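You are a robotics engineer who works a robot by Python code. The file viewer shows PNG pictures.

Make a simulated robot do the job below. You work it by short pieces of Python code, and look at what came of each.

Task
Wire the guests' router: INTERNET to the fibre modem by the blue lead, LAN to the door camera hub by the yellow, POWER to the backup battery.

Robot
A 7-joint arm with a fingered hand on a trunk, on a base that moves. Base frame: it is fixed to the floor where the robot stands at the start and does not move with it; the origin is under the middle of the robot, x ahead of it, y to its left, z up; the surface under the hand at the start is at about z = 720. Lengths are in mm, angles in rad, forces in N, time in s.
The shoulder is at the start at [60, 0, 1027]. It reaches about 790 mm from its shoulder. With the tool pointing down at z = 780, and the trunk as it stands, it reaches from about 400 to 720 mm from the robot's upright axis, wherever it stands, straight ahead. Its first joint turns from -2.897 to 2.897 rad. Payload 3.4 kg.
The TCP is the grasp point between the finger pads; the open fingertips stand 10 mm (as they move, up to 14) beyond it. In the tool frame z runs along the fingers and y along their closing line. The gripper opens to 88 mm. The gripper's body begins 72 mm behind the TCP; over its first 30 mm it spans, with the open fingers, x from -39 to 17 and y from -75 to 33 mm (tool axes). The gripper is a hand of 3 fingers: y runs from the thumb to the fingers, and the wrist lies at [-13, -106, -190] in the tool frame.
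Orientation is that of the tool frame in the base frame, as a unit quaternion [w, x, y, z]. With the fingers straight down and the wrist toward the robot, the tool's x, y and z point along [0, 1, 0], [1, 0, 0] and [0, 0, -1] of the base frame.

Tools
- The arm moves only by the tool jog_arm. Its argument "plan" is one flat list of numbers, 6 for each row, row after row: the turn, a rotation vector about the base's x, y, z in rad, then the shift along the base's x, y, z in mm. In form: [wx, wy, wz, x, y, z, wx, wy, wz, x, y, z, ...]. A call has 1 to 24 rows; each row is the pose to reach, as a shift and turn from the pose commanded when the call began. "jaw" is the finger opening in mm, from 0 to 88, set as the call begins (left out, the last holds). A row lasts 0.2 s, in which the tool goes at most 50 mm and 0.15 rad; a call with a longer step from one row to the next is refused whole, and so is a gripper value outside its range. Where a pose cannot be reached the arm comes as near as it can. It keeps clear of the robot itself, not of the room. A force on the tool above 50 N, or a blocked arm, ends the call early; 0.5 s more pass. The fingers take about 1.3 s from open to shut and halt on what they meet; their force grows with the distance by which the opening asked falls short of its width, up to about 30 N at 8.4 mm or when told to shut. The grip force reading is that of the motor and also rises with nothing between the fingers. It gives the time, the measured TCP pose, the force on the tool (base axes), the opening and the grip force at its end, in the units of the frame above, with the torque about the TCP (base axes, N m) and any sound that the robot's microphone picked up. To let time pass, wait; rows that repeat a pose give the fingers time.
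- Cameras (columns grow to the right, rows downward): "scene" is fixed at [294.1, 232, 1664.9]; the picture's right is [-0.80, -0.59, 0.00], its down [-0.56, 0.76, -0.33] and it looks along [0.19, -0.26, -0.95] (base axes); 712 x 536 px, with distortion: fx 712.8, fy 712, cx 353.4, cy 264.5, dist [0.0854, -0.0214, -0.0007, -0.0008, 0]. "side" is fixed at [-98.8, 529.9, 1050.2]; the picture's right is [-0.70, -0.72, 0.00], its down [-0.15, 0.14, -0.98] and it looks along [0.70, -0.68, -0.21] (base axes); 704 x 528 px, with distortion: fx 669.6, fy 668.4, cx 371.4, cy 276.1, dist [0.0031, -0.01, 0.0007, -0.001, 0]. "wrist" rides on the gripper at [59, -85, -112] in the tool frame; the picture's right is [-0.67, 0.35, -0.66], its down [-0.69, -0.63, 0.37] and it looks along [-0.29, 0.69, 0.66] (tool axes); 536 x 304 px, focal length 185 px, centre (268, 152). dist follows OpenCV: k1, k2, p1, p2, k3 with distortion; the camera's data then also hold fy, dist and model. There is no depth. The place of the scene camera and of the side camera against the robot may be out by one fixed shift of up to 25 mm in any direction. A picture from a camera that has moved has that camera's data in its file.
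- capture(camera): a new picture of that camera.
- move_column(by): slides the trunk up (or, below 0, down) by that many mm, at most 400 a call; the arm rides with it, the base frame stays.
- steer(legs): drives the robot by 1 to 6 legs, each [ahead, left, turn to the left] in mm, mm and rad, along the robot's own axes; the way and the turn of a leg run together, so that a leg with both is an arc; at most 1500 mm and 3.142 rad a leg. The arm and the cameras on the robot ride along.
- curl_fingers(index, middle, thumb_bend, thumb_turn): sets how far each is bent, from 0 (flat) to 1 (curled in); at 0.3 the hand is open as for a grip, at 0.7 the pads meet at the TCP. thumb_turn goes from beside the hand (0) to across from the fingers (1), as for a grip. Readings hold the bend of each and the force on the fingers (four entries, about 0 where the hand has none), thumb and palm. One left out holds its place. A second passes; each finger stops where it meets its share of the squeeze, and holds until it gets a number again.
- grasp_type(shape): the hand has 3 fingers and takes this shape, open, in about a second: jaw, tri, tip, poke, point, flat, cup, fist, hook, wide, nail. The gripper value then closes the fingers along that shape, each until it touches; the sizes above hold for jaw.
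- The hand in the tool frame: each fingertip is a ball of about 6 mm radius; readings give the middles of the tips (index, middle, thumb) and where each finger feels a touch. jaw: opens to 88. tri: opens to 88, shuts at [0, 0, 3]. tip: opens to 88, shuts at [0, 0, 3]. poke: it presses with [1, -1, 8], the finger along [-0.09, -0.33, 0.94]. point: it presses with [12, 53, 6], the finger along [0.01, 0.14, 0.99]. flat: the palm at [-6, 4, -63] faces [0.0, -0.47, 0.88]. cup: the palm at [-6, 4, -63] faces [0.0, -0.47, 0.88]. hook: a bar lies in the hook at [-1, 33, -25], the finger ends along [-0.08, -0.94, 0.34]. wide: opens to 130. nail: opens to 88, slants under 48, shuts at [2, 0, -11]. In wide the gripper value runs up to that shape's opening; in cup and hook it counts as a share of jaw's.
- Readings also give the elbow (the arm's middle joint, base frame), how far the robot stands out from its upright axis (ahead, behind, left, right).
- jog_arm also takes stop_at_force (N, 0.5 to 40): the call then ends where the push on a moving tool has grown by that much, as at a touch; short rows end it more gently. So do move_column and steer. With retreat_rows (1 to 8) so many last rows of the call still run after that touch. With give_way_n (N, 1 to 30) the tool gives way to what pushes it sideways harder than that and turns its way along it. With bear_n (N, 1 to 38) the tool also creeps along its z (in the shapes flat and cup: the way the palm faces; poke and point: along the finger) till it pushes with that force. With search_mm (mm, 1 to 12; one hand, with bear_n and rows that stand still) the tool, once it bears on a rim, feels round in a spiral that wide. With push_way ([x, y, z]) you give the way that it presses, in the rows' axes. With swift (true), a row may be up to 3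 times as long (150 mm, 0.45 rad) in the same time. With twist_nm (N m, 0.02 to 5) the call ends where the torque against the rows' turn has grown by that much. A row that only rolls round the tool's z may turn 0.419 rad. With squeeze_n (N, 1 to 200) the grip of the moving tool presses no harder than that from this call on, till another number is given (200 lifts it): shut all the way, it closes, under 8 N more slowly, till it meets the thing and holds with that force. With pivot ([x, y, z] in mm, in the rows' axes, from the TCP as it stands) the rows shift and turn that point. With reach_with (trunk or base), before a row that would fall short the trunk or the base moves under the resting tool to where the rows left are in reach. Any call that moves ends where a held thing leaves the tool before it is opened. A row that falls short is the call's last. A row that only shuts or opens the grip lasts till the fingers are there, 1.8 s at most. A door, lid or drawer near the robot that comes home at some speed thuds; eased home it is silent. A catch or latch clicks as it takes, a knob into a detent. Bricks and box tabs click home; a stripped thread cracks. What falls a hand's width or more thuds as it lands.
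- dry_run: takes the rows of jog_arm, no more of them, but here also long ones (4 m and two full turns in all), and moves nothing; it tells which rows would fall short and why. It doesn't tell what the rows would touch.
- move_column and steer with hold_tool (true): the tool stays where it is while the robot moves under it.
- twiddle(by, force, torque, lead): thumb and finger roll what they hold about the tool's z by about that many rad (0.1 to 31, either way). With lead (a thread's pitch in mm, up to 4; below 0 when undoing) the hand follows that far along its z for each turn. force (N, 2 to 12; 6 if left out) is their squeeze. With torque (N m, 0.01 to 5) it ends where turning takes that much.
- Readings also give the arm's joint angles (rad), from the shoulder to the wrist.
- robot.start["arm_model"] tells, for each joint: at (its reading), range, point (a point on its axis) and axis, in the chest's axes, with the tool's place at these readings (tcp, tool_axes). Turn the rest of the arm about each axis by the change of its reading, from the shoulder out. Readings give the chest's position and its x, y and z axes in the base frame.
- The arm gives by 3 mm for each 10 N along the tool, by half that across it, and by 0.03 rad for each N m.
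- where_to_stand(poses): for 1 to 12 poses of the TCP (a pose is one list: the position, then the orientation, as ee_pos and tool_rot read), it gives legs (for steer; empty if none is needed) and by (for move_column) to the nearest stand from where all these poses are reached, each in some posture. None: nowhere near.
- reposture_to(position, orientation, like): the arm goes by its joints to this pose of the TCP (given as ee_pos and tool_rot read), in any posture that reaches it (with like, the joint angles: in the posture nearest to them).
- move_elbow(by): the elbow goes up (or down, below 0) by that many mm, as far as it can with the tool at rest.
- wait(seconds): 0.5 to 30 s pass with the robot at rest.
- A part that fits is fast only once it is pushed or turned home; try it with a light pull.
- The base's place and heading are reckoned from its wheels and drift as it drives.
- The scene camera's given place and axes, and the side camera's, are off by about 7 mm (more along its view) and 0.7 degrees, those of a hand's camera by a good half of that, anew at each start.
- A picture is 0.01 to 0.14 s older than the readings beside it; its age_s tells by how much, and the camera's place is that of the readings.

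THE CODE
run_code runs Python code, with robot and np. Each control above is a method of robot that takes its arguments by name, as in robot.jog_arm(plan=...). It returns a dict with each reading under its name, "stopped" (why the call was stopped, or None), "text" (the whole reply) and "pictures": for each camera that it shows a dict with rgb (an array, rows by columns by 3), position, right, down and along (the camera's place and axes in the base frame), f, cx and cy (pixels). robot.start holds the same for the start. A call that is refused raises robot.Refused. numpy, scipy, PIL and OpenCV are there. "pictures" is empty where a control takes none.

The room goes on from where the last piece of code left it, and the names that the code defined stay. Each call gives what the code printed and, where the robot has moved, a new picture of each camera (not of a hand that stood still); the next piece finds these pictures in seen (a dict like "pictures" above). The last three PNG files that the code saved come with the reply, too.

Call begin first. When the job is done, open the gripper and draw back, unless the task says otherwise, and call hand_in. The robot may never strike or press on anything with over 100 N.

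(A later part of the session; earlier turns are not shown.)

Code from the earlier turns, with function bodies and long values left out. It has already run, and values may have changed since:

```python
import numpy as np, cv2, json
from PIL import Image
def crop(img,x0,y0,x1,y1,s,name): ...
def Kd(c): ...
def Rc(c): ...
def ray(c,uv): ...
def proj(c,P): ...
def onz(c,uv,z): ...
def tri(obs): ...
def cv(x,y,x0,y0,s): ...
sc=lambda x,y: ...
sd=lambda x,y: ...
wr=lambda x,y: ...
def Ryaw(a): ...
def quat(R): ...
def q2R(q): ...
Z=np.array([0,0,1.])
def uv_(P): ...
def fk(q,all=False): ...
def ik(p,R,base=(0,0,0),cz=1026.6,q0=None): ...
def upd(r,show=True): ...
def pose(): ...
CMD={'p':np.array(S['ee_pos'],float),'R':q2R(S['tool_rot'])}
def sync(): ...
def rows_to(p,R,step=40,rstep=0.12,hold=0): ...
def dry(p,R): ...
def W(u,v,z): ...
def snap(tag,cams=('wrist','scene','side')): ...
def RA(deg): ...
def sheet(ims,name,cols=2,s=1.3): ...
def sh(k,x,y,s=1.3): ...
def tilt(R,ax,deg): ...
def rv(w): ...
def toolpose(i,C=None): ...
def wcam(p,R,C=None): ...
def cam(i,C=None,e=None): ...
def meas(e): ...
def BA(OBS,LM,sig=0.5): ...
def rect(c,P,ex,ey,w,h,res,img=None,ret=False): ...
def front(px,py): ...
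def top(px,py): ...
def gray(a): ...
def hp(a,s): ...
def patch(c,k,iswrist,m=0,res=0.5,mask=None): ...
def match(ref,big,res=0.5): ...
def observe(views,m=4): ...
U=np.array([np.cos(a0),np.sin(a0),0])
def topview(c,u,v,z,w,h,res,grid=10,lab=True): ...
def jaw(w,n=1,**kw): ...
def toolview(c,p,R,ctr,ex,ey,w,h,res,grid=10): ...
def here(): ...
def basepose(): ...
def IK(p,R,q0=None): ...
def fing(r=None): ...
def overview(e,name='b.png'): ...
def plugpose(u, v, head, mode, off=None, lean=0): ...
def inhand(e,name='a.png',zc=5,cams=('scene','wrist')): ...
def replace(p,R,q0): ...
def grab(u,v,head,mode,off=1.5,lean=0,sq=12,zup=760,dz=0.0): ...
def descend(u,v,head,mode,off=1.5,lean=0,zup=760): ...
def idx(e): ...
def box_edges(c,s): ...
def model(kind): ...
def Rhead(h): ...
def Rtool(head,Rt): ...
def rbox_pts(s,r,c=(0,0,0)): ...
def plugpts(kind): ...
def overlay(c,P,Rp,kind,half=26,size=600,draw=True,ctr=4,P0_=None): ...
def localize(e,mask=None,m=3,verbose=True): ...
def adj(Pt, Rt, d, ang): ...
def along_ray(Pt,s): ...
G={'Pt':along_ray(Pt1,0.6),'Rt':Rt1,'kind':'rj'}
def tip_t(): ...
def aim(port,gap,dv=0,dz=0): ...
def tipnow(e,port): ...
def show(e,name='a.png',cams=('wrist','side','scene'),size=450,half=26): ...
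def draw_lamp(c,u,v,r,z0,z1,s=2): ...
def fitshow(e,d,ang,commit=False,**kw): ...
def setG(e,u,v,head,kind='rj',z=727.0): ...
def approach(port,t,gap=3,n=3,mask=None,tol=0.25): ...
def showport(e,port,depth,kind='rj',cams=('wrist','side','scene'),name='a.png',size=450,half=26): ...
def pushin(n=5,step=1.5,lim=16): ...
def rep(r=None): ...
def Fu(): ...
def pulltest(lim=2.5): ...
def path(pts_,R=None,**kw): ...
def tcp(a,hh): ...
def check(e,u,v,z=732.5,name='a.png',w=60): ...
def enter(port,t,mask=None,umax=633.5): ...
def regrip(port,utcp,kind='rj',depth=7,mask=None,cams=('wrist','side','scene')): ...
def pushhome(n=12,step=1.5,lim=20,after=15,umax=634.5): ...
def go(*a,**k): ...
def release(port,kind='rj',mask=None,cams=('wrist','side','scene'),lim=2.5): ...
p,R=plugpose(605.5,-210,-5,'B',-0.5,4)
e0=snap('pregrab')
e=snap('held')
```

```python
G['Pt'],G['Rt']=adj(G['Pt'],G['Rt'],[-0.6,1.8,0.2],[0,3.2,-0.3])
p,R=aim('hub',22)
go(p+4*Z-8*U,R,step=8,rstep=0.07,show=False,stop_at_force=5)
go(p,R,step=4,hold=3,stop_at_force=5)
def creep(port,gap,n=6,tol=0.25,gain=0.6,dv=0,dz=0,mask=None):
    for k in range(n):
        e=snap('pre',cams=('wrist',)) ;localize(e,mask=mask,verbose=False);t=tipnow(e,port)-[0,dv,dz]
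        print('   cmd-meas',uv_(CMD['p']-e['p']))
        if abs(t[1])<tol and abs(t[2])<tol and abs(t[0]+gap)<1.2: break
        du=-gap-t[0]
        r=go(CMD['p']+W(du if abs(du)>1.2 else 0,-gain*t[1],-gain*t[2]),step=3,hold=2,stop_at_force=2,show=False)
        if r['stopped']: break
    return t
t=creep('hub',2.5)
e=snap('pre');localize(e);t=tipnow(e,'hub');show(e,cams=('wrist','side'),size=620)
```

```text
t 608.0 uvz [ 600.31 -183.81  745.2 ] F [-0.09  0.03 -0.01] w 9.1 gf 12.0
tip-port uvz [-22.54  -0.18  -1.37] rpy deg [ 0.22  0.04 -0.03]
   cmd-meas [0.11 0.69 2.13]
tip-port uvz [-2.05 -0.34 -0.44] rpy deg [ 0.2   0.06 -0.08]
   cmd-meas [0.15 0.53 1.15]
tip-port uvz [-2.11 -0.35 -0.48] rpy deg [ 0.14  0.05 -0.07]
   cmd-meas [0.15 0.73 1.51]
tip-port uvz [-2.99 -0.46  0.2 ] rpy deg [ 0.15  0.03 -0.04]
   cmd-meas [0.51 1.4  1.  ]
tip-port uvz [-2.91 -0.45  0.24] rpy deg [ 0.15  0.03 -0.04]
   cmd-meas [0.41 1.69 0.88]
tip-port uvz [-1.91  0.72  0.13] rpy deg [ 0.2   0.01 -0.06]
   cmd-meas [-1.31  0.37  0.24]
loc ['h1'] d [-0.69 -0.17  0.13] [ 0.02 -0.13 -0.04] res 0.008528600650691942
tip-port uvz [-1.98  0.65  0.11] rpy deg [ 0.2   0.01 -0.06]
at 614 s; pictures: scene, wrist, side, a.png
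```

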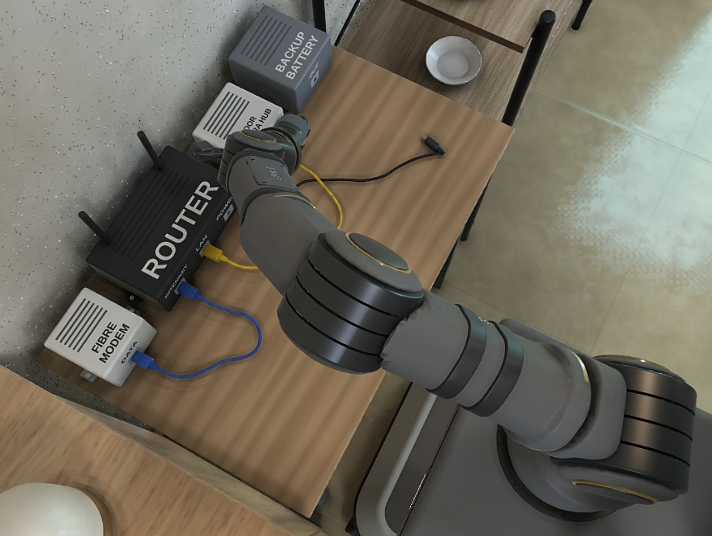

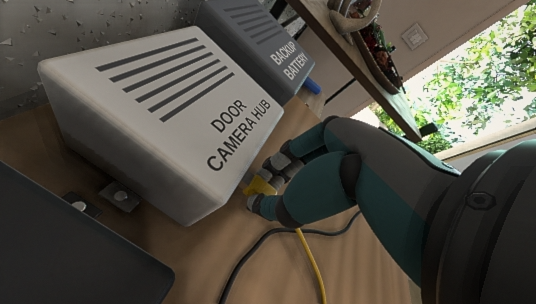

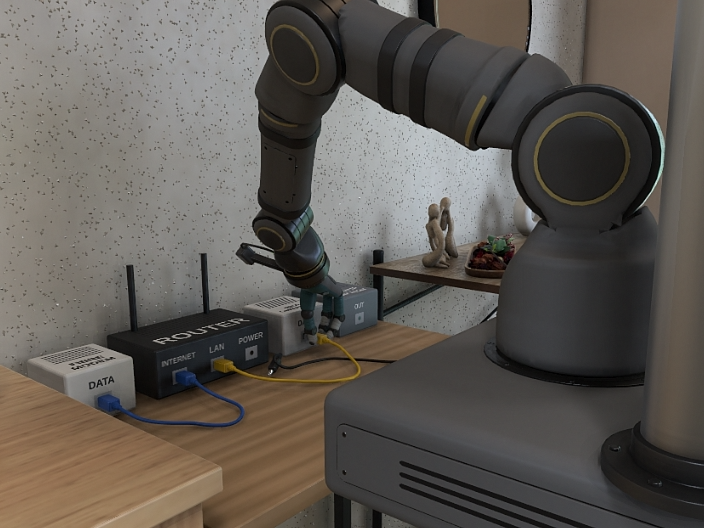

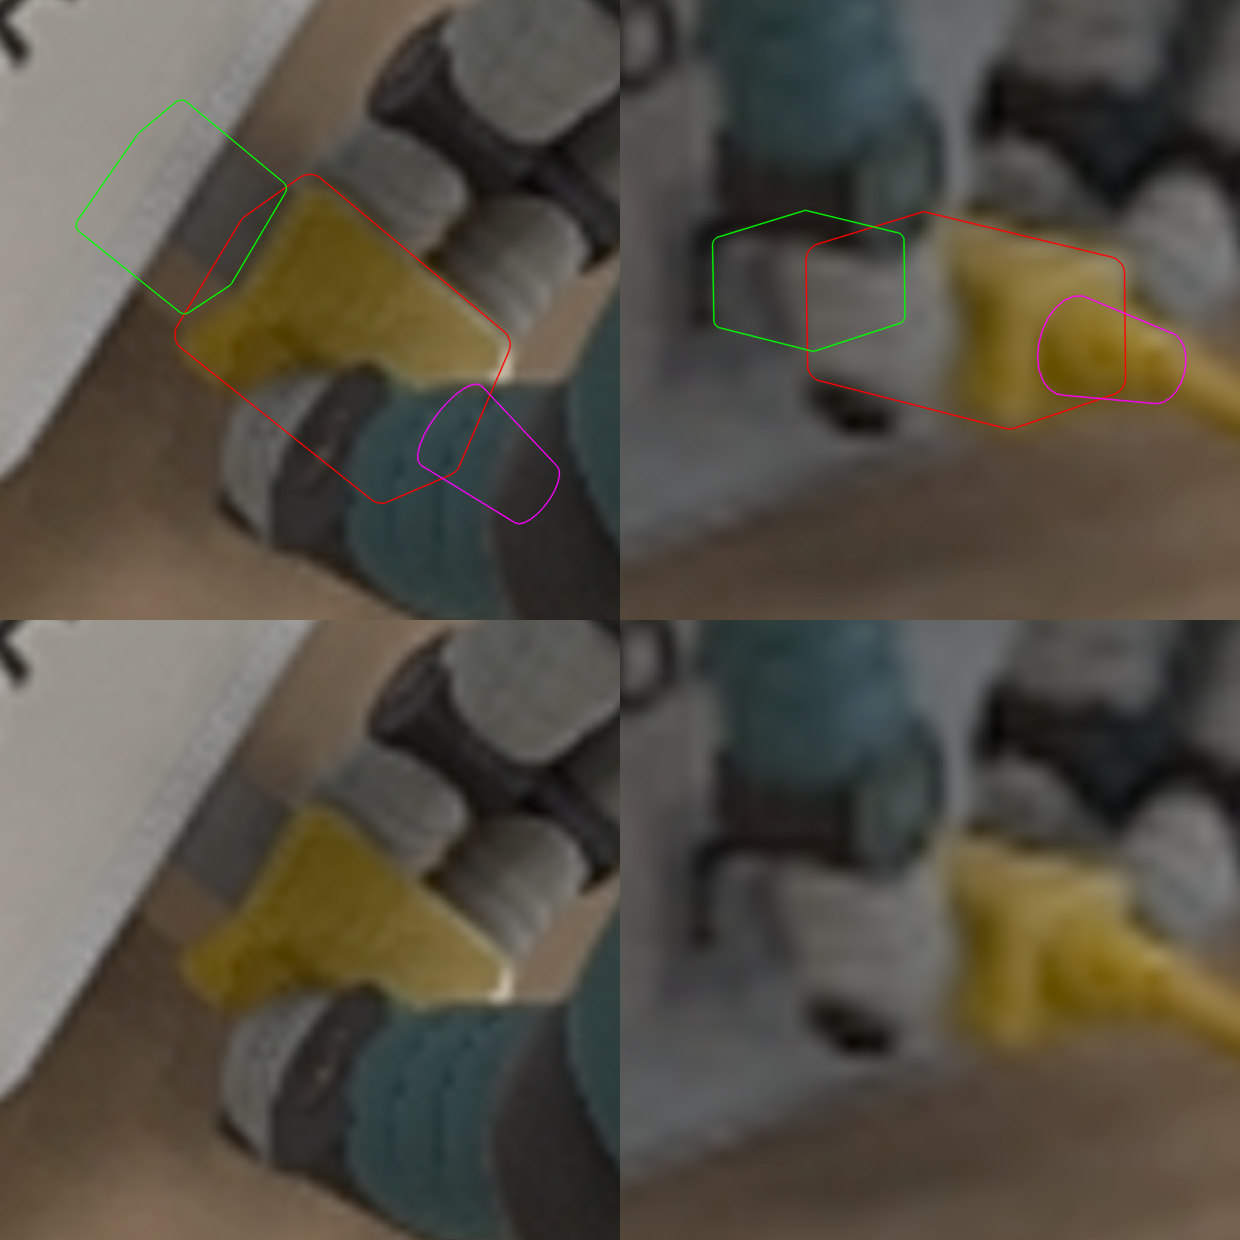

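```python
def stepin(port,d0=(0,0),n=8,umax=632.5,step=1.5,mask=None,rim=3.0,full=6.5,deep=4.0):
    e=snap('pre',cams=('wrist',));localize(e,mask=mask,verbose=False);t0=tipnow(e,port);p0=e['p'].copy()
    for k in range(n):
        d=W(step,*(d0 if k==0 else (0,0)))
        r=go(CMD['p']+d,step=step/2,hold=2,stop_at_force=6,show=False)
        t=t0+uv_(np.array(r['ee_pos'])-p0);F=uv_(np.array(r.get('mean force',r['wrist_force'])));print('  tip',t,'F',F)
        if r['stopped'] or -F[0]>(rim if t[0]<deep else full) or here()[0]>umax: break
    fing();e=snap('in');localize(e,mask=mask);t=tipnow(e,port);show(e,cams=('wrist','side'),size=620);return e,t
e,t=stepin('hub',(-0.5,0.2))
```

```text
tip-port uvz [-1.98  0.65  0.11] rpy deg [ 0.2   0.01 -0.06]
  tip [-1.45  0.08 -0.29] F [ 0.38 -0.13 -0.04]
  tip [-0.71 -0.42 -0.29] F [ 0.33 -0.34  0.2 ]
  tip [ 0.72 -0.31 -0.69] F [-0.1   0.42 -0.5 ]
  tip [ 1.61 -0.43 -1.69] F [-1.9  -0.03  0.01]
  tip [ 3.65 -0.3  -1.49] F [-2.98 -0.54 -0.04]
  tip [ 4.19 -0.77 -0.29] F [-3.8  -0.46  0.  ]
  tip [ 4.61 -0.63 -0.69] F [-4.82 -0.46  0.13]
  tip [6.51 0.03 0.31] F [-4.51 -0.05  0.31]
   tips [[3.8, 8.5, 4.6], [-10.1, 9.3, 2.9], [-0.8, -13.0, 2.4]] ff [7.8, 3.6, 0.1, 0.0, 11.5, 0.1] touch [[5.1, 6.0, 4.9], [-9.1, 5.7, 2.6], [-1.6, -8.7, 3.0]]
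no landmarks
tip-port uvz [ 6.52 -0.07  1.07] rpy deg [ 0.15  0.28 -0.05]
at 623 s; pictures: scene, wrist, side, a.png
```

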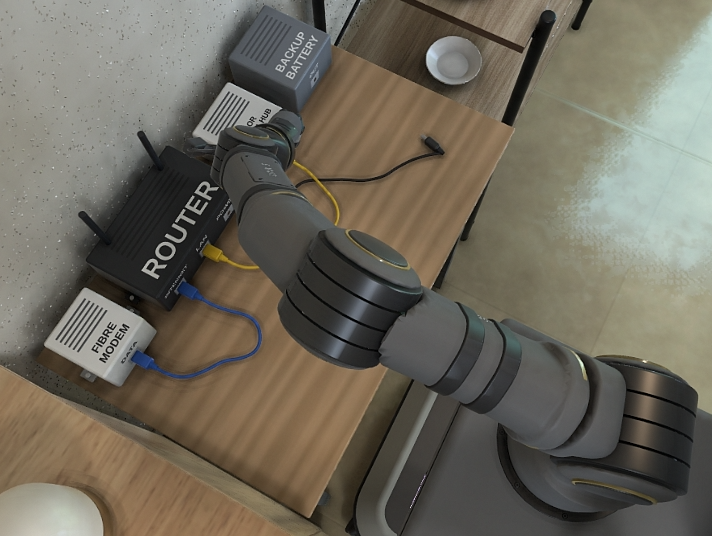

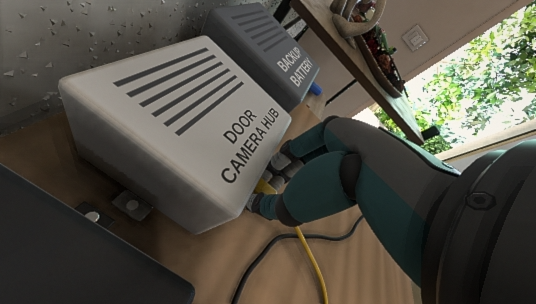

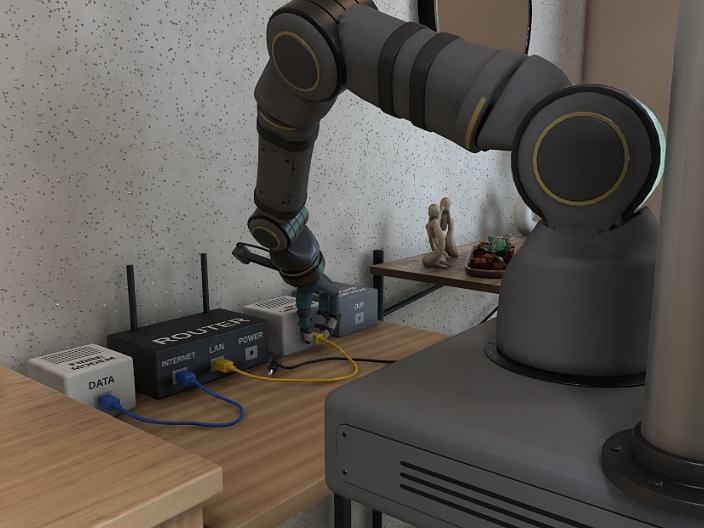

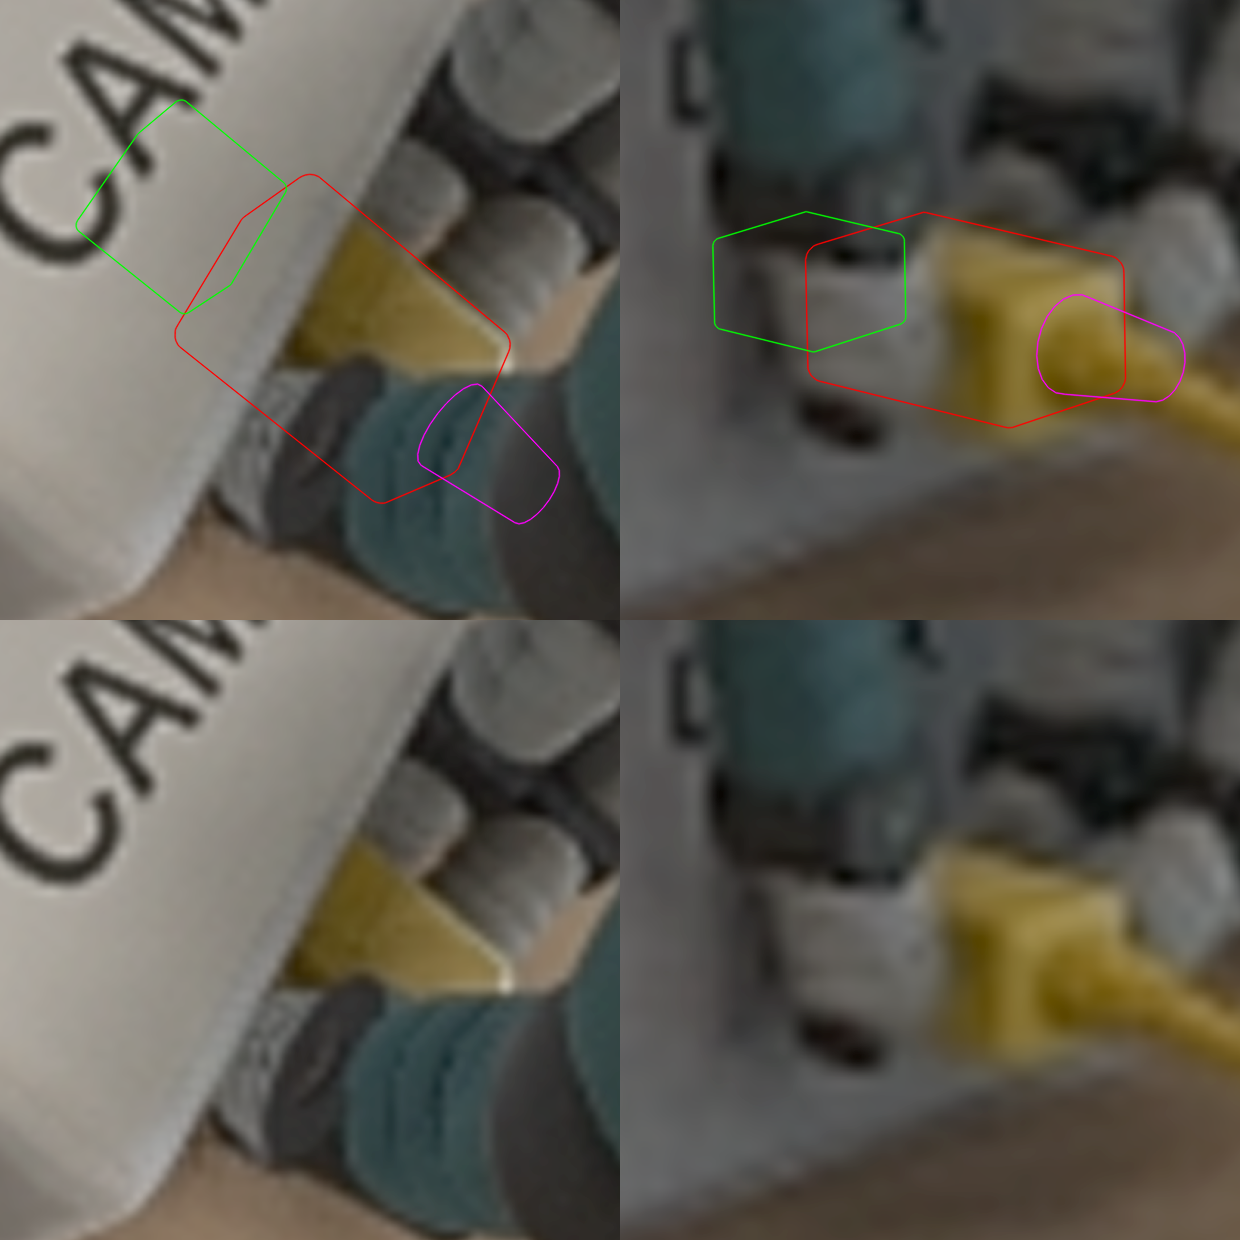

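```python
for k in range(3):
    r=go(CMD['p']+1.5*U,step=0.75,hold=2,stop_at_force=7)
    if r['stopped'] or Fu()<-6.5 or here()[0]>632: break
fing()
e=regrip('hub',625,cams=('wrist','side'))
```

```text
t 623.6 uvz [ 630.74 -183.31  748.  ] F [-6.76  0.26  0.09] w 7.9 gf 12.8
   tips [[3.8, 8.5, 4.6], [-10.1, 9.3, 2.9], [-0.8, -13.0, 2.4]] ff [7.9, 3.7, 0.0, 0.1, 11.4, 0.0] touch [[5.1, 6.0, 4.1], [-9.2, 5.8, 2.9], [-1.0, -8.9, 2.9]]
t 628.7 uvz [ 623.71 -182.38  749.  ] F [-0.23 -0.04 -0.4 ] w 25.6 gf 0.0
loc ['h1'] d [ 0.46  0.09 -0.08] [-0.01  0.08  0.02] res 0.00578495657032363
tcp-port [-22.27   0.24   4.68]
at 629 s; pictures: scene, wrist, side, a.png
```

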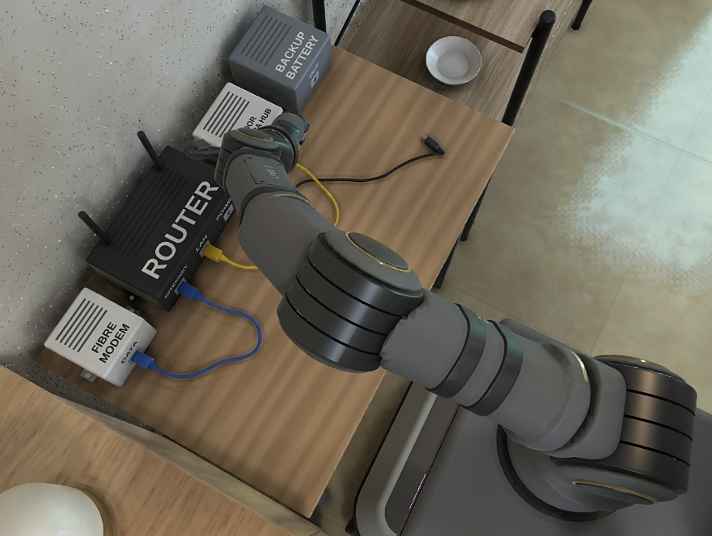

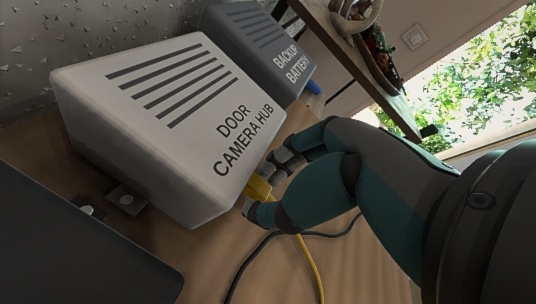

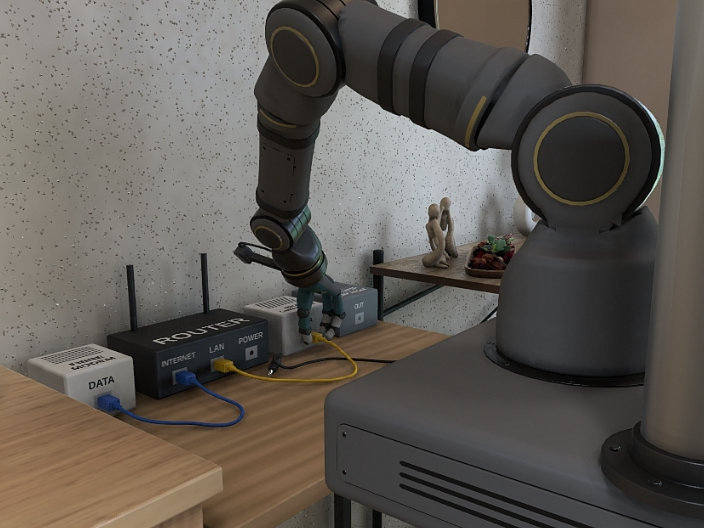

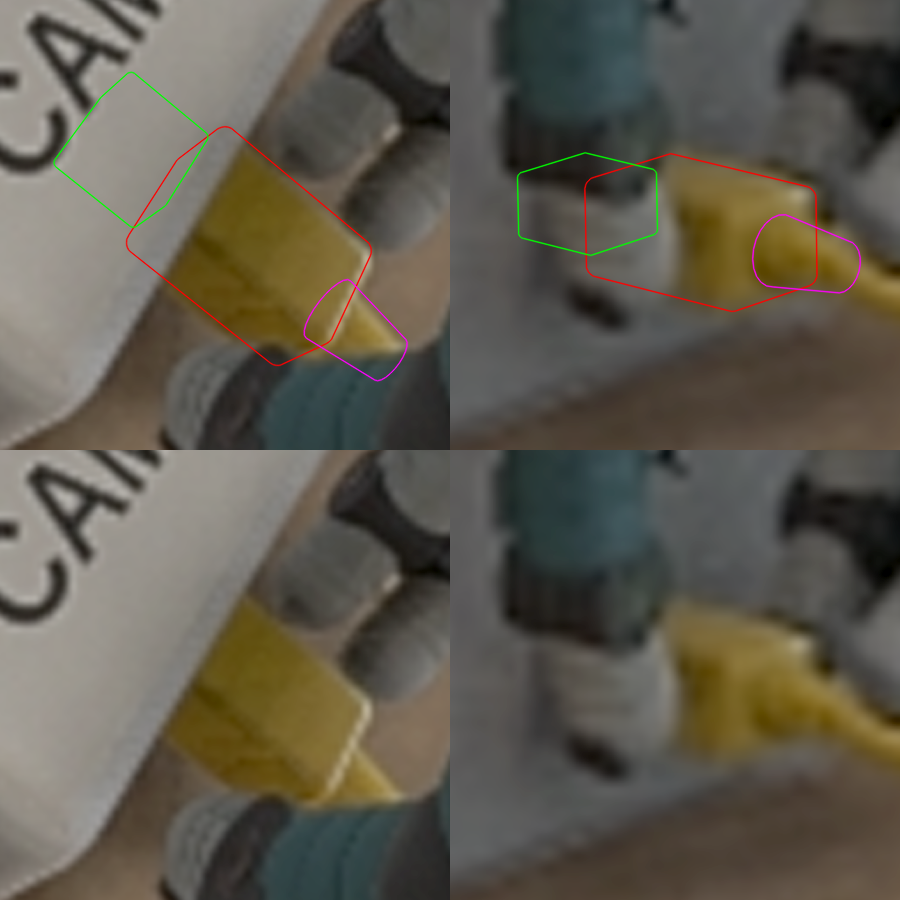

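```python
go(CMD['p']+W(0.5,-0.4,-2.0),hold=2)
jaw(0,4,squeeze_n=15);rep();fing()
s=pushhome();print('snapped',s)
```

```text
t 629.4 uvz [ 626.   -182.58  746.  ] F [-0.23 -0.14 -0.17] w 25.6 gf 0.0
t 631.2 uvz [ 626.22 -182.41  745.8 ] F [-0.05  0.18  0.21] w 11.6 gf 14.8
   tips [[3.5, 10.1, 3.2], [-11.3, 10.5, 2.6], [0.0, -12.8, 1.7]] ff [7.6, 4.5, 0.1, 0.1, 12.6, 0.0] touch [[3.8, 6.8, 3.2], [-8.3, 6.0, 3.3], [-0.2, -7.9, 2.3]]
t 632.2 uvz [ 626.78 -182.78  746.5 ] F [-1.7   0.16 -0.18] w 11.6 gf 15.3
t 633.2 uvz [ 626.73 -183.89  745.5 ] F [-3.59  0.58 -0.18] w 11.6 gf 15.3
t 634.2 uvz [ 626.89 -183.5   746.  ] F [-5.1   0.11 -0.07] w 11.7 gf 15.4
t 635.5 uvz [ 626.95 -183.82  745.8 ] F [-7.46 -1.35 -0.35] w 12.0 gf 14.9
t 636.4 uvz [ 627.63 -185.52  745.3 ] F [-9.87 -0.37 -0.29] w 11.2 gf 15.2
t 637.6 uvz [ 628.92 -186.4   745.5 ] F [-11.67   0.56  -0.04] w 10.7 gf 15.3
t 638.6 uvz [ 632.17 -184.    747.5 ] F [-9.5   0.82 -0.27] w 10.8 gf 14.5 heard: snap
t 639.7 uvz [ 632.65 -184.17  747.5 ] F [-11.54   1.98   0.13] w 10.6 gf 15.6
t 640.7 uvz [ 632.83 -184.3   746.3 ] F [-13.96   2.21   0.49] w 10.7 gf 15.8
t 641.7 uvz [ 634.7  -183.94  746.1 ] F [-14.84   2.96   0.78] w 10.7 gf 15.2
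   tips [[4.9, 10.4, 3.0], [-8.3, 9.6, 2.7], [-0.1, -13.1, 2.1]] ff [7.1, 4.8, 0.0, 0.0, 14.7, 0.1] touch [[5.0, 6.1, 2.9], [-9.8, 6.3, 2.5], [0.3, -9.7, 1.7]]
snapped True
at 642 s; pictures: scene, wrist, side
```

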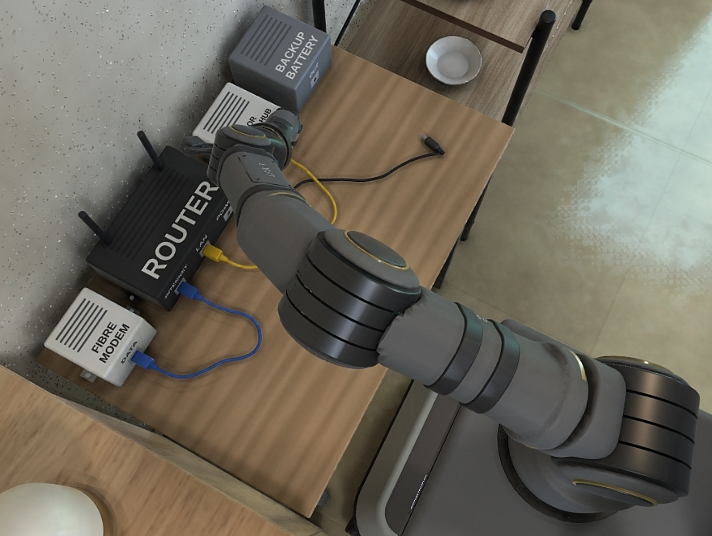

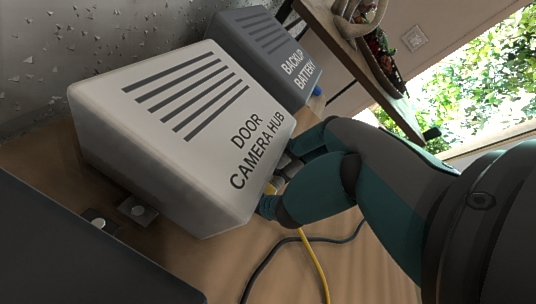

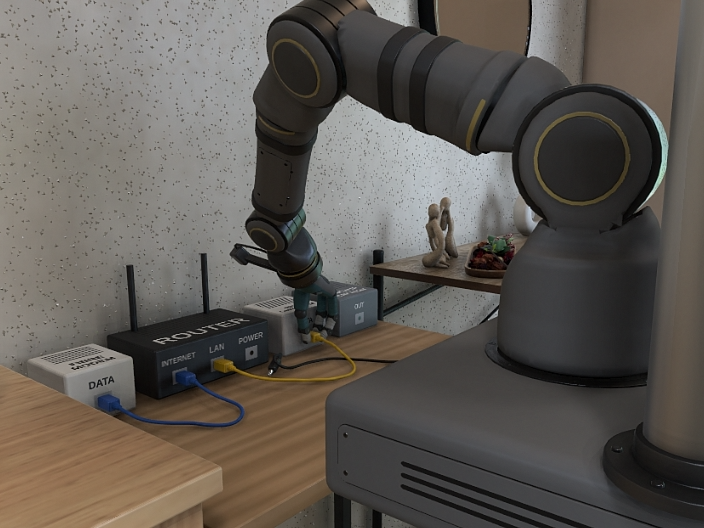

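```python
e=release('hub',cams=('wrist','side','scene'))
```

```text
t 647.0 uvz [ 631.99 -183.78  746.2 ] F [3.59 1.03 0.79] w 10.8 gf 14.9
t 653.4 uvz [ 607.93 -184.21  774.3 ] F [-0.06  0.03 -0.11] w 26.8 gf 0.1
loc ['h1'] d [-0.36 -0.17  0.07] [ 0.01 -0.03 -0.04] res 0.005754031756708855
at 653 s; pictures: scene, wrist, side, a.png
```

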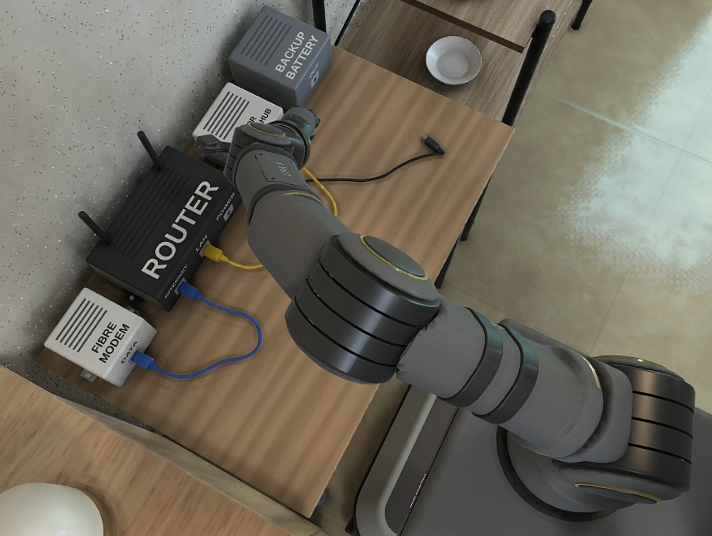

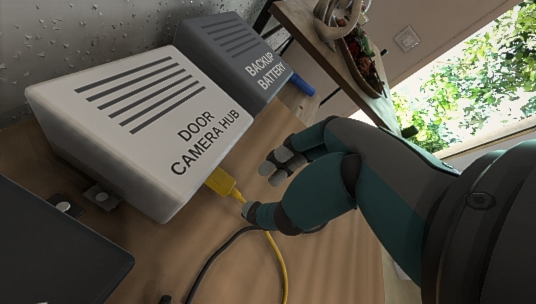

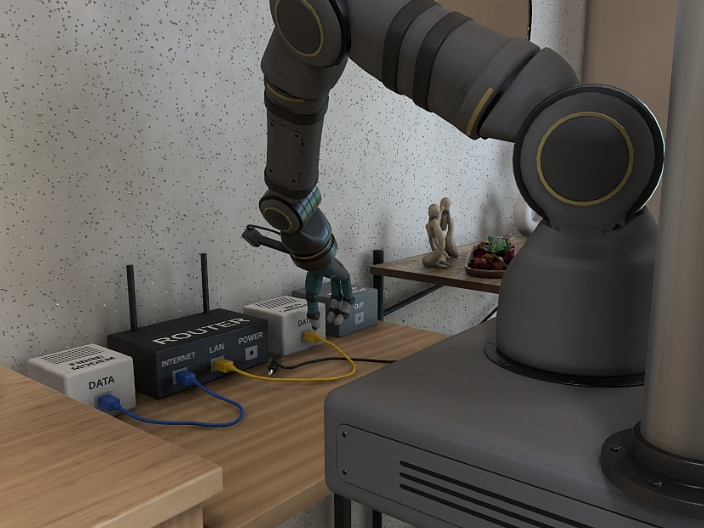

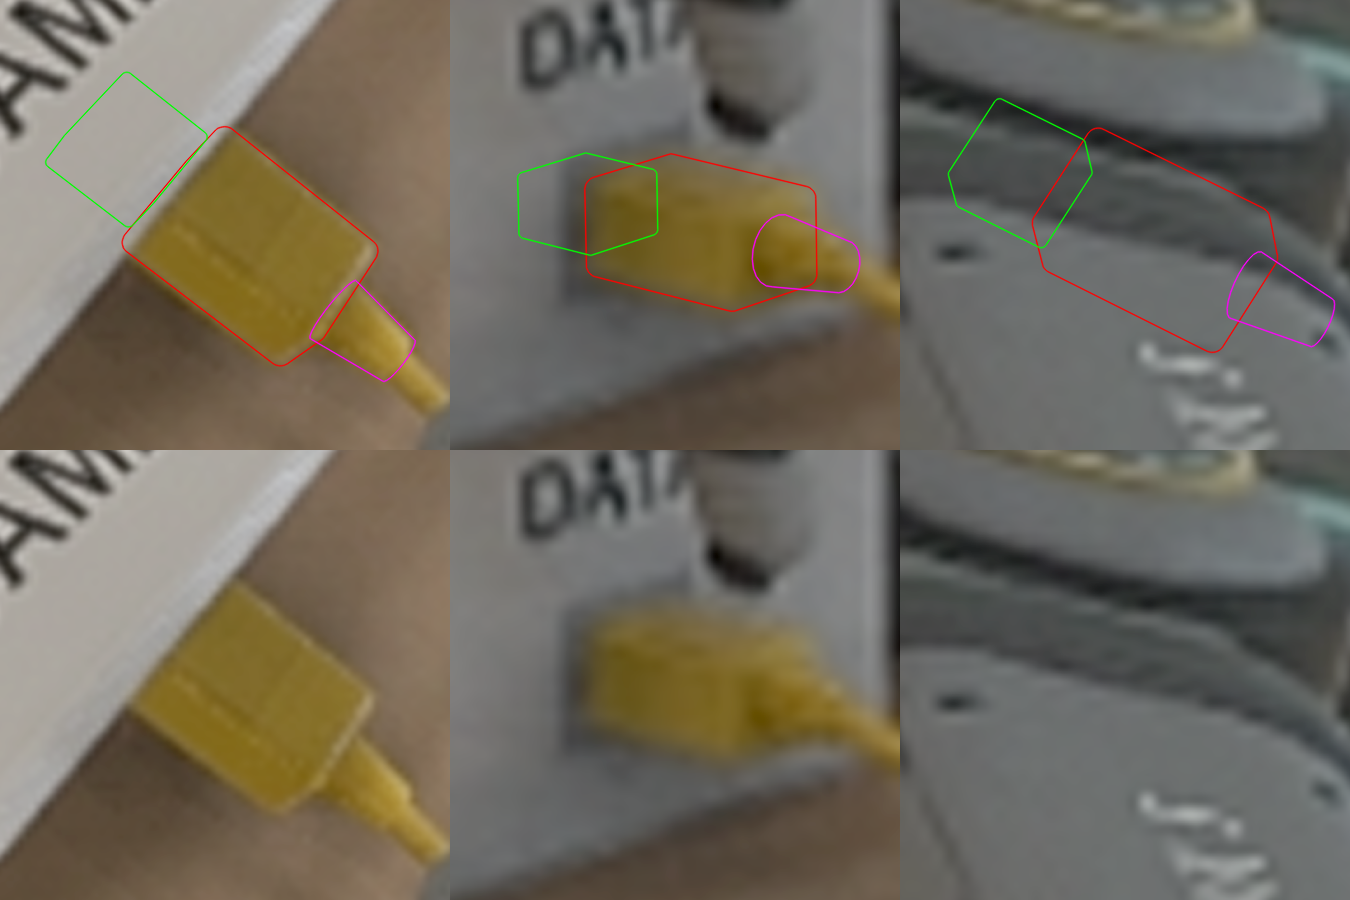

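```python
go(W(575,-170,800),step=15,show=False)
go(W(530,-150,790),RA(-65),step=20,hold=2)
e1=snap('bl');localize(e1)
go(W(520,-110,780),RA(-80),step=20,hold=2)
e2=snap('bl');localize(e2)
sheet([topview(cam(idx(e1)),595,-85,728,90,70,0.15),topview(cam(idx(e2)),595,-85,728,90,70,0.15),topview(cam('scene',e=e1),595,-85,728,90,70,0.15),cv2.resize(e1['side']['rgb'][345:392,250:310],(600,467),interpolation=cv2.INTER_CUBIC)],'a.png',2,1)
from PIL import ImageOps
im=np.array(Image.open('a.png'));Image.fromarray((255*(im/255.)**0.6).astype(np.uint8)).save('a.png')
```

```text
t 655.7 uvz [ 528.75 -149.98  789.2 ] F [-0.38  0.    0.08] w 26.8 gf 0.0
loc ['pow', 'thub', 'bat', 'tbat', 'h1'] d [0.18 0.33 0.07] [-1.88  0.65  0.73] res 0.1287644703588171
t 656.7 uvz [ 520.22 -109.4   777.6 ] F [-0.52  0.47  0.2 ] w 26.8 gf 0.1
loc ['pow', 'tpow', 'thub'] d [-0.81 -0.14 -0.19] [-0.39  0.3  -0.08] res 0.038340715036497386
at 657 s; pictures: scene, wrist, side, a.png
```

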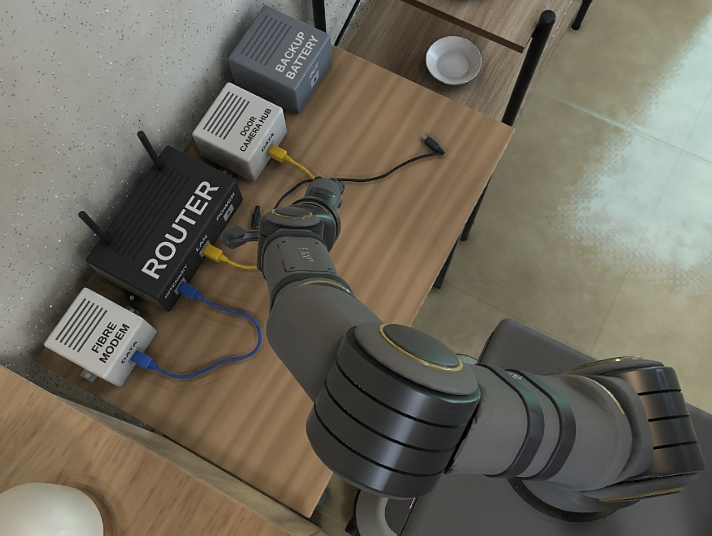

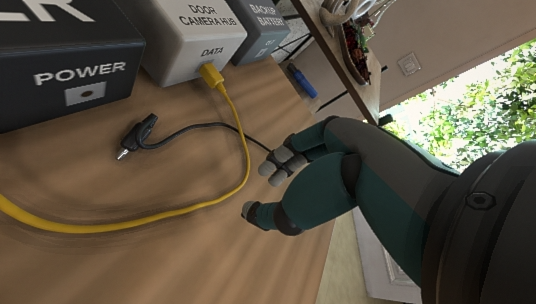

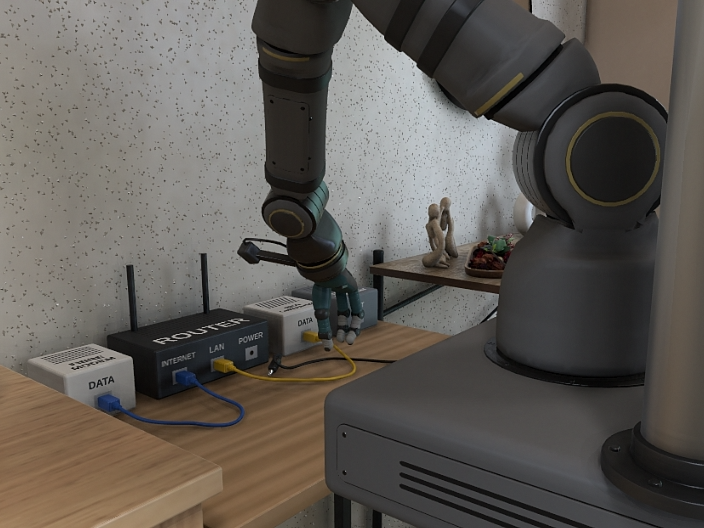

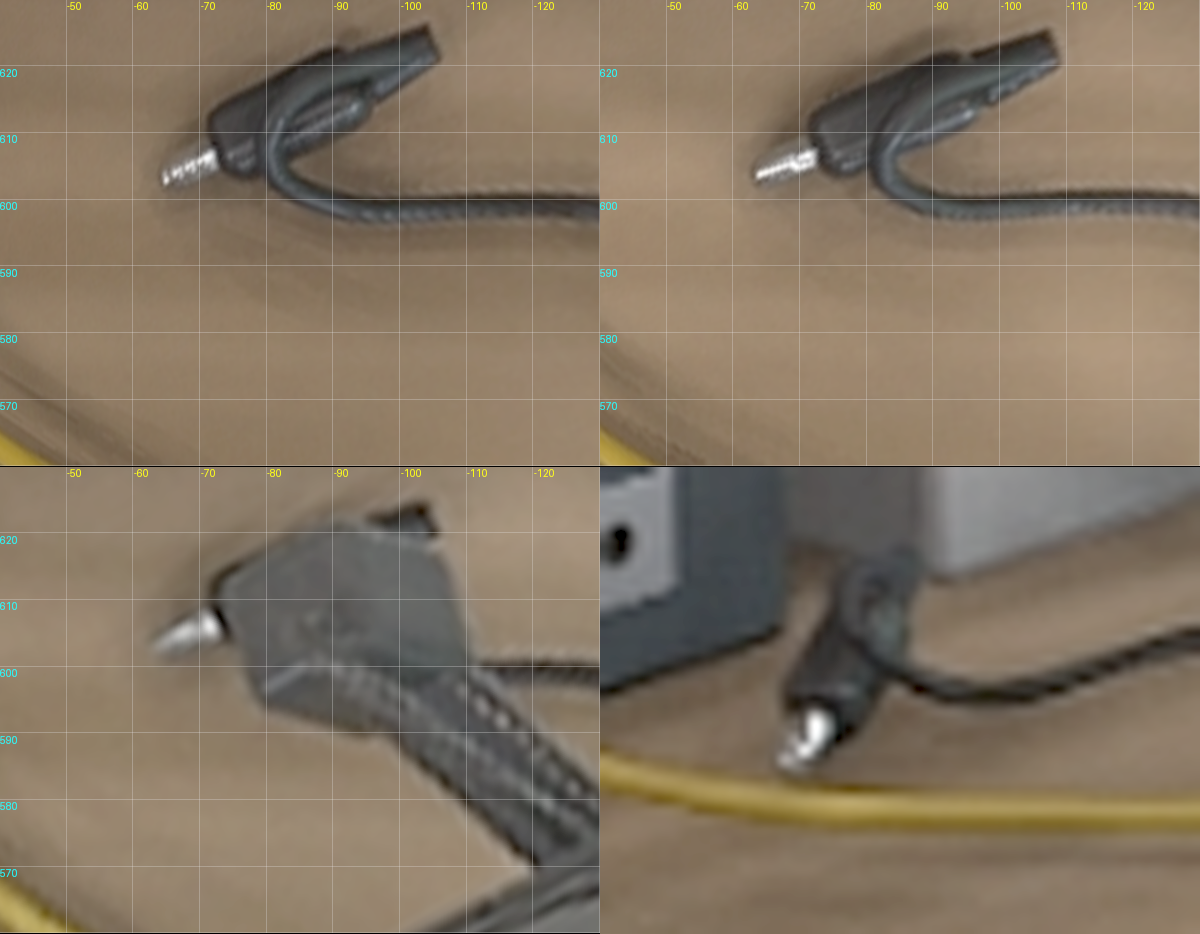

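```python
p,R=plugpose(620,-131,0,'B',0,4)
go(p+775*Z,R,step=20,hold=2,jaw=2,squeeze_n=5);rep()
go(p+742*Z,R,step=6,hold=1,stop_at_force=3)
e=snap('sw');localize(e)
Image.fromarray((255*(topview(cam(idx(e)),605,-115,725,120,80,0.12)/255.)**0.6).astype(np.uint8)).save('a.png')
```

```text
t 658.8 uvz [ 618.97 -131.51  774.4 ] F [ 0.14 -0.05  0.1 ] w 2.1 gf 0.1
t 658.8 uvz [ 618.97 -131.51  774.4 ] F [ 0.14 -0.05  0.1 ] w 2.1 gf 0.1
t 660.7 uvz [ 620.89 -132.27  741.4 ] F [ 0.05 -0.41  0.4 ] w 2.0 gf 0.2
loc ['h1'] d [ 0.01 -0.01  0.02] [-0. -0.  0.] res 0.0003925868244323283
at 661 s; pictures: scene, wrist, side, a.png
```

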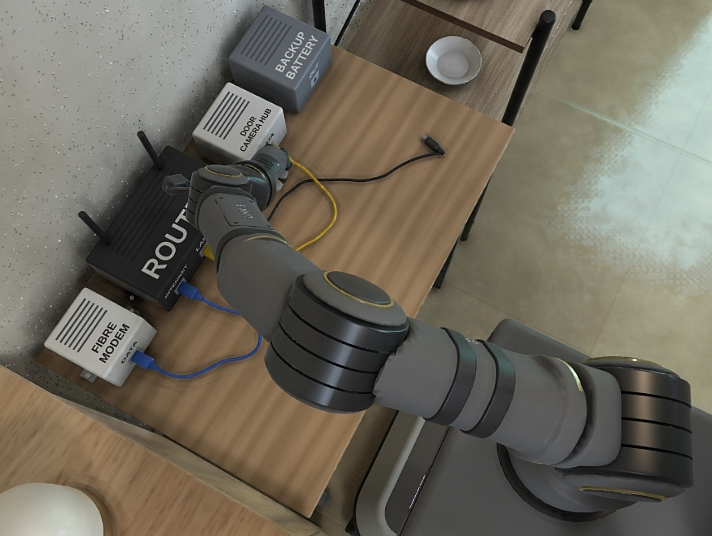

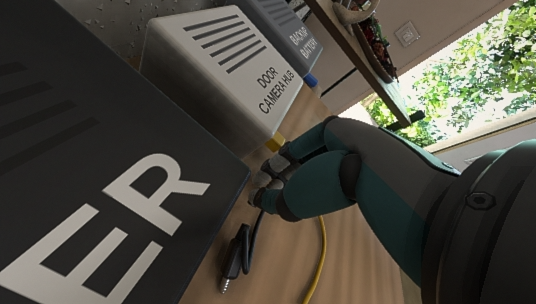

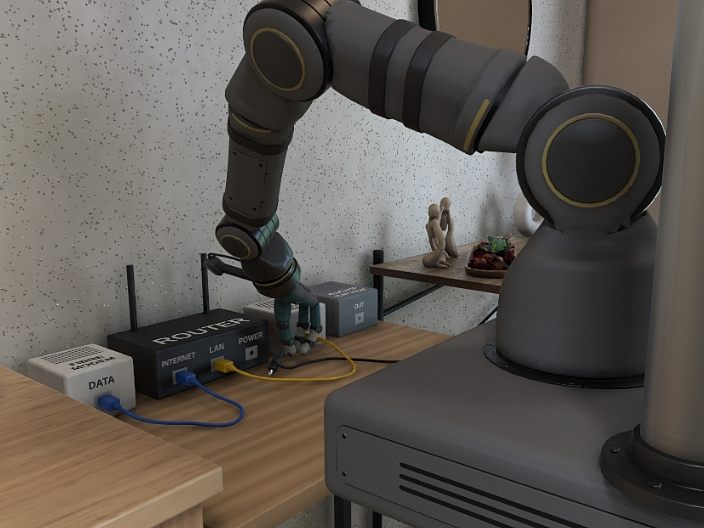

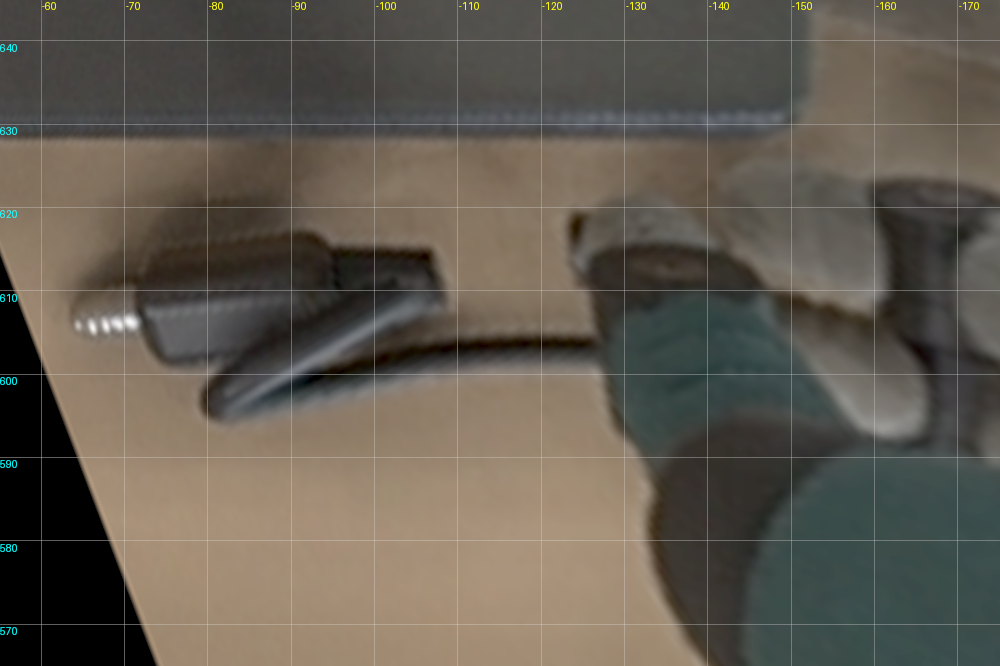

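```python
r=go(p+727*Z,step=1,stop_at_force=1.5);fing()
z0=CMD['p'][2]
go(W(565,-135,z0+0.3),step=4,hold=2,stop_at_force=5);fing()
e=snap('sw');localize(e)
Image.fromarray((255*(topview(cam(idx(e)),590,-110,725,140,100,0.14)/255.)**0.6).astype(np.uint8)).save('a.png')
```

```text
STOP: stopped in row 13: the force on the tool changed by as much as was asked; the commanded pose now lies on the row's line, as far along as the tool got
t 663.9 uvz [ 619.29 -131.35  730.8 ] F [-0.08 -0.59  1.  ] w 2.3 gf 0.0
   tips [[4.4, 6.8, 3.8], [-8.6, 6.7, 3.4], [-0.5, -7.8, 2.1]] ff [0.0, 1.3, 0.0, 0.0, 0.1, 0.0] touch [None, [-13.1, 4.7, 9.7], None]
t 667.2 uvz [ 564.68 -133.17  731.  ] F [0.25 0.33 0.14] w 2.4 gf 0.0
   tips [[4.4, 6.8, 3.8], [-8.6, 6.7, 3.4], [0.3, -8.0, 3.1]] ff [0.0, 0.1, 0.0, 0.0, 0.0, 0.0] touch None
no landmarks
at 667 s; pictures: scene, wrist, side, a.png
```

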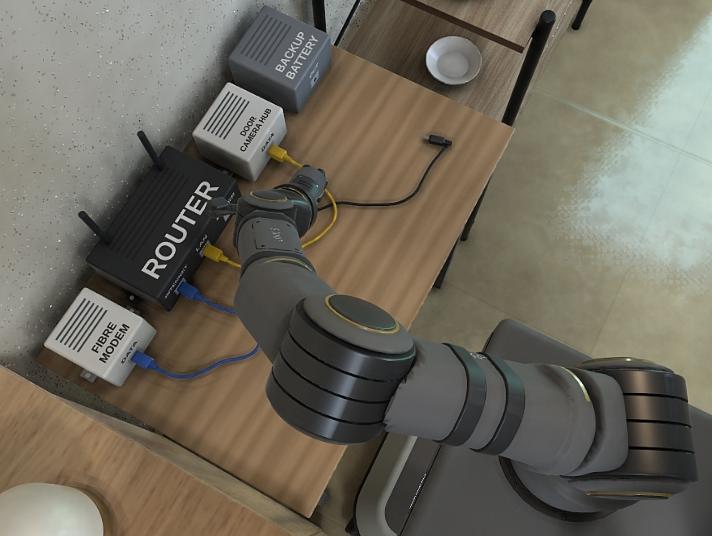

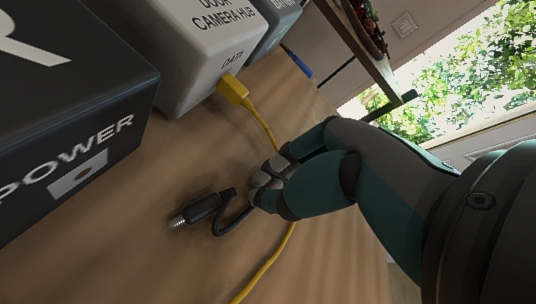

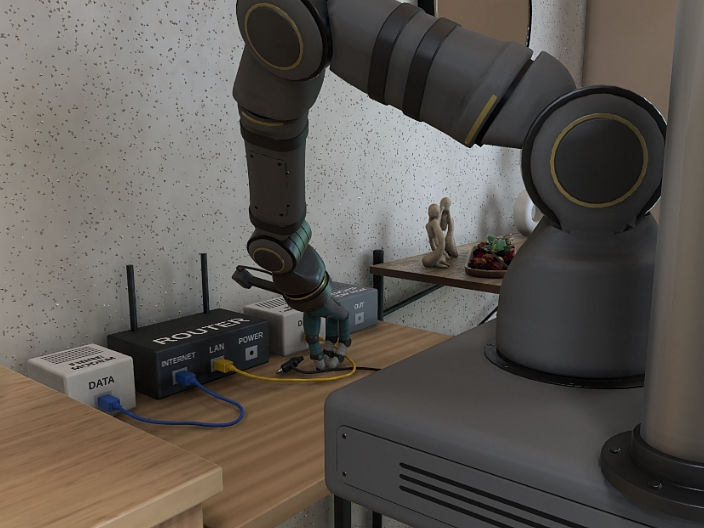

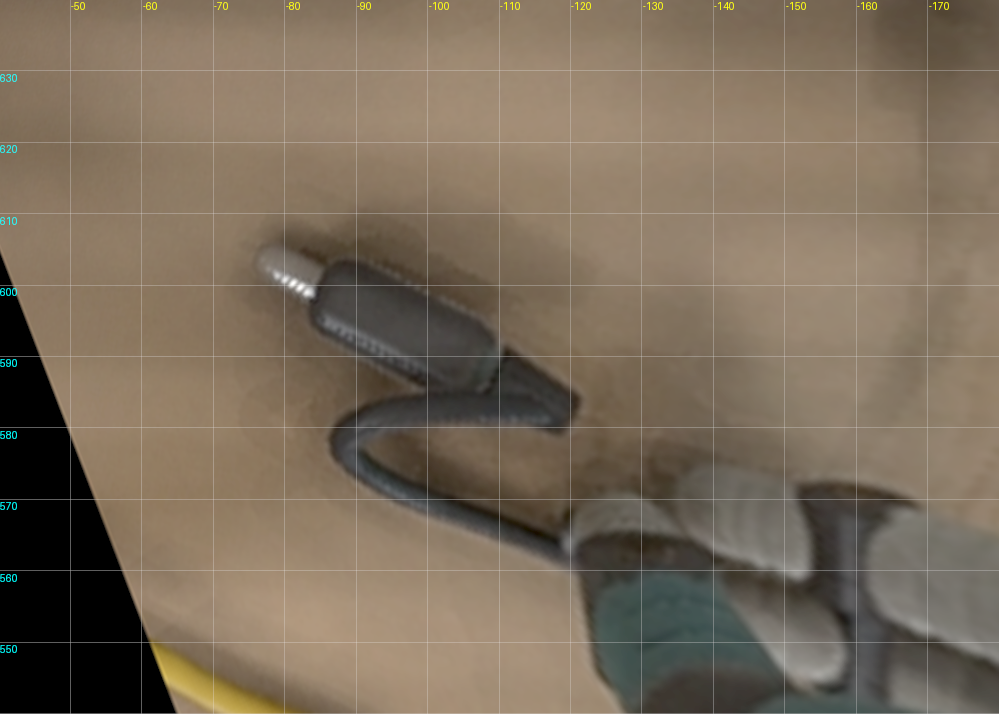

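```python
go(CMD['p']+4*U+5*Z,step=3,show=False)
go(W(575,-110,775),step=12,show=False)
r=upd(robot.grasp_type(shape='poke'),False);fing()
go(W(585,-78,760),RA(-90),step=12,hold=2)
e=snap('poke');localize(e);print(e['tips'],[uv_(e['p']+e['R']@t) for t in e['tips']] )
Image.fromarray((255*(topview(cam(idx(e)),590,-100,725,140,100,0.14)/255.)**0.6).astype(np.uint8)).save('a.png')
```

```text
tips [[2.5, 3.2, 4.6], [-7.3, -3.4, -35.9], [11.5, 2.0, -30.9]] ff [0.0, 0.1, 0.1, 0.1, 0.1, 0.0] touch None
t 672.6 uvz [585.07 -77.67 760.2 ] F [ 0.12 -0.11 -0.13] w 0.2 gf 0.2
loc ['r3', 'h1'] d [ 0.44 -0.53 -0.36] [0.53 0.15 0.3 ] res 0.035508672924549955
[[  2.8   0.1   3.6]
 [ -8.6  -3.  -39.6]
 [  5.5  -1.9 -34.6]] [array([587.89, -77.77, 756.62]), array([576.22, -74.73, 799.75]), array([590.36, -75.83, 794.84])]
at 673 s; pictures: scene, wrist, side, a.png
```

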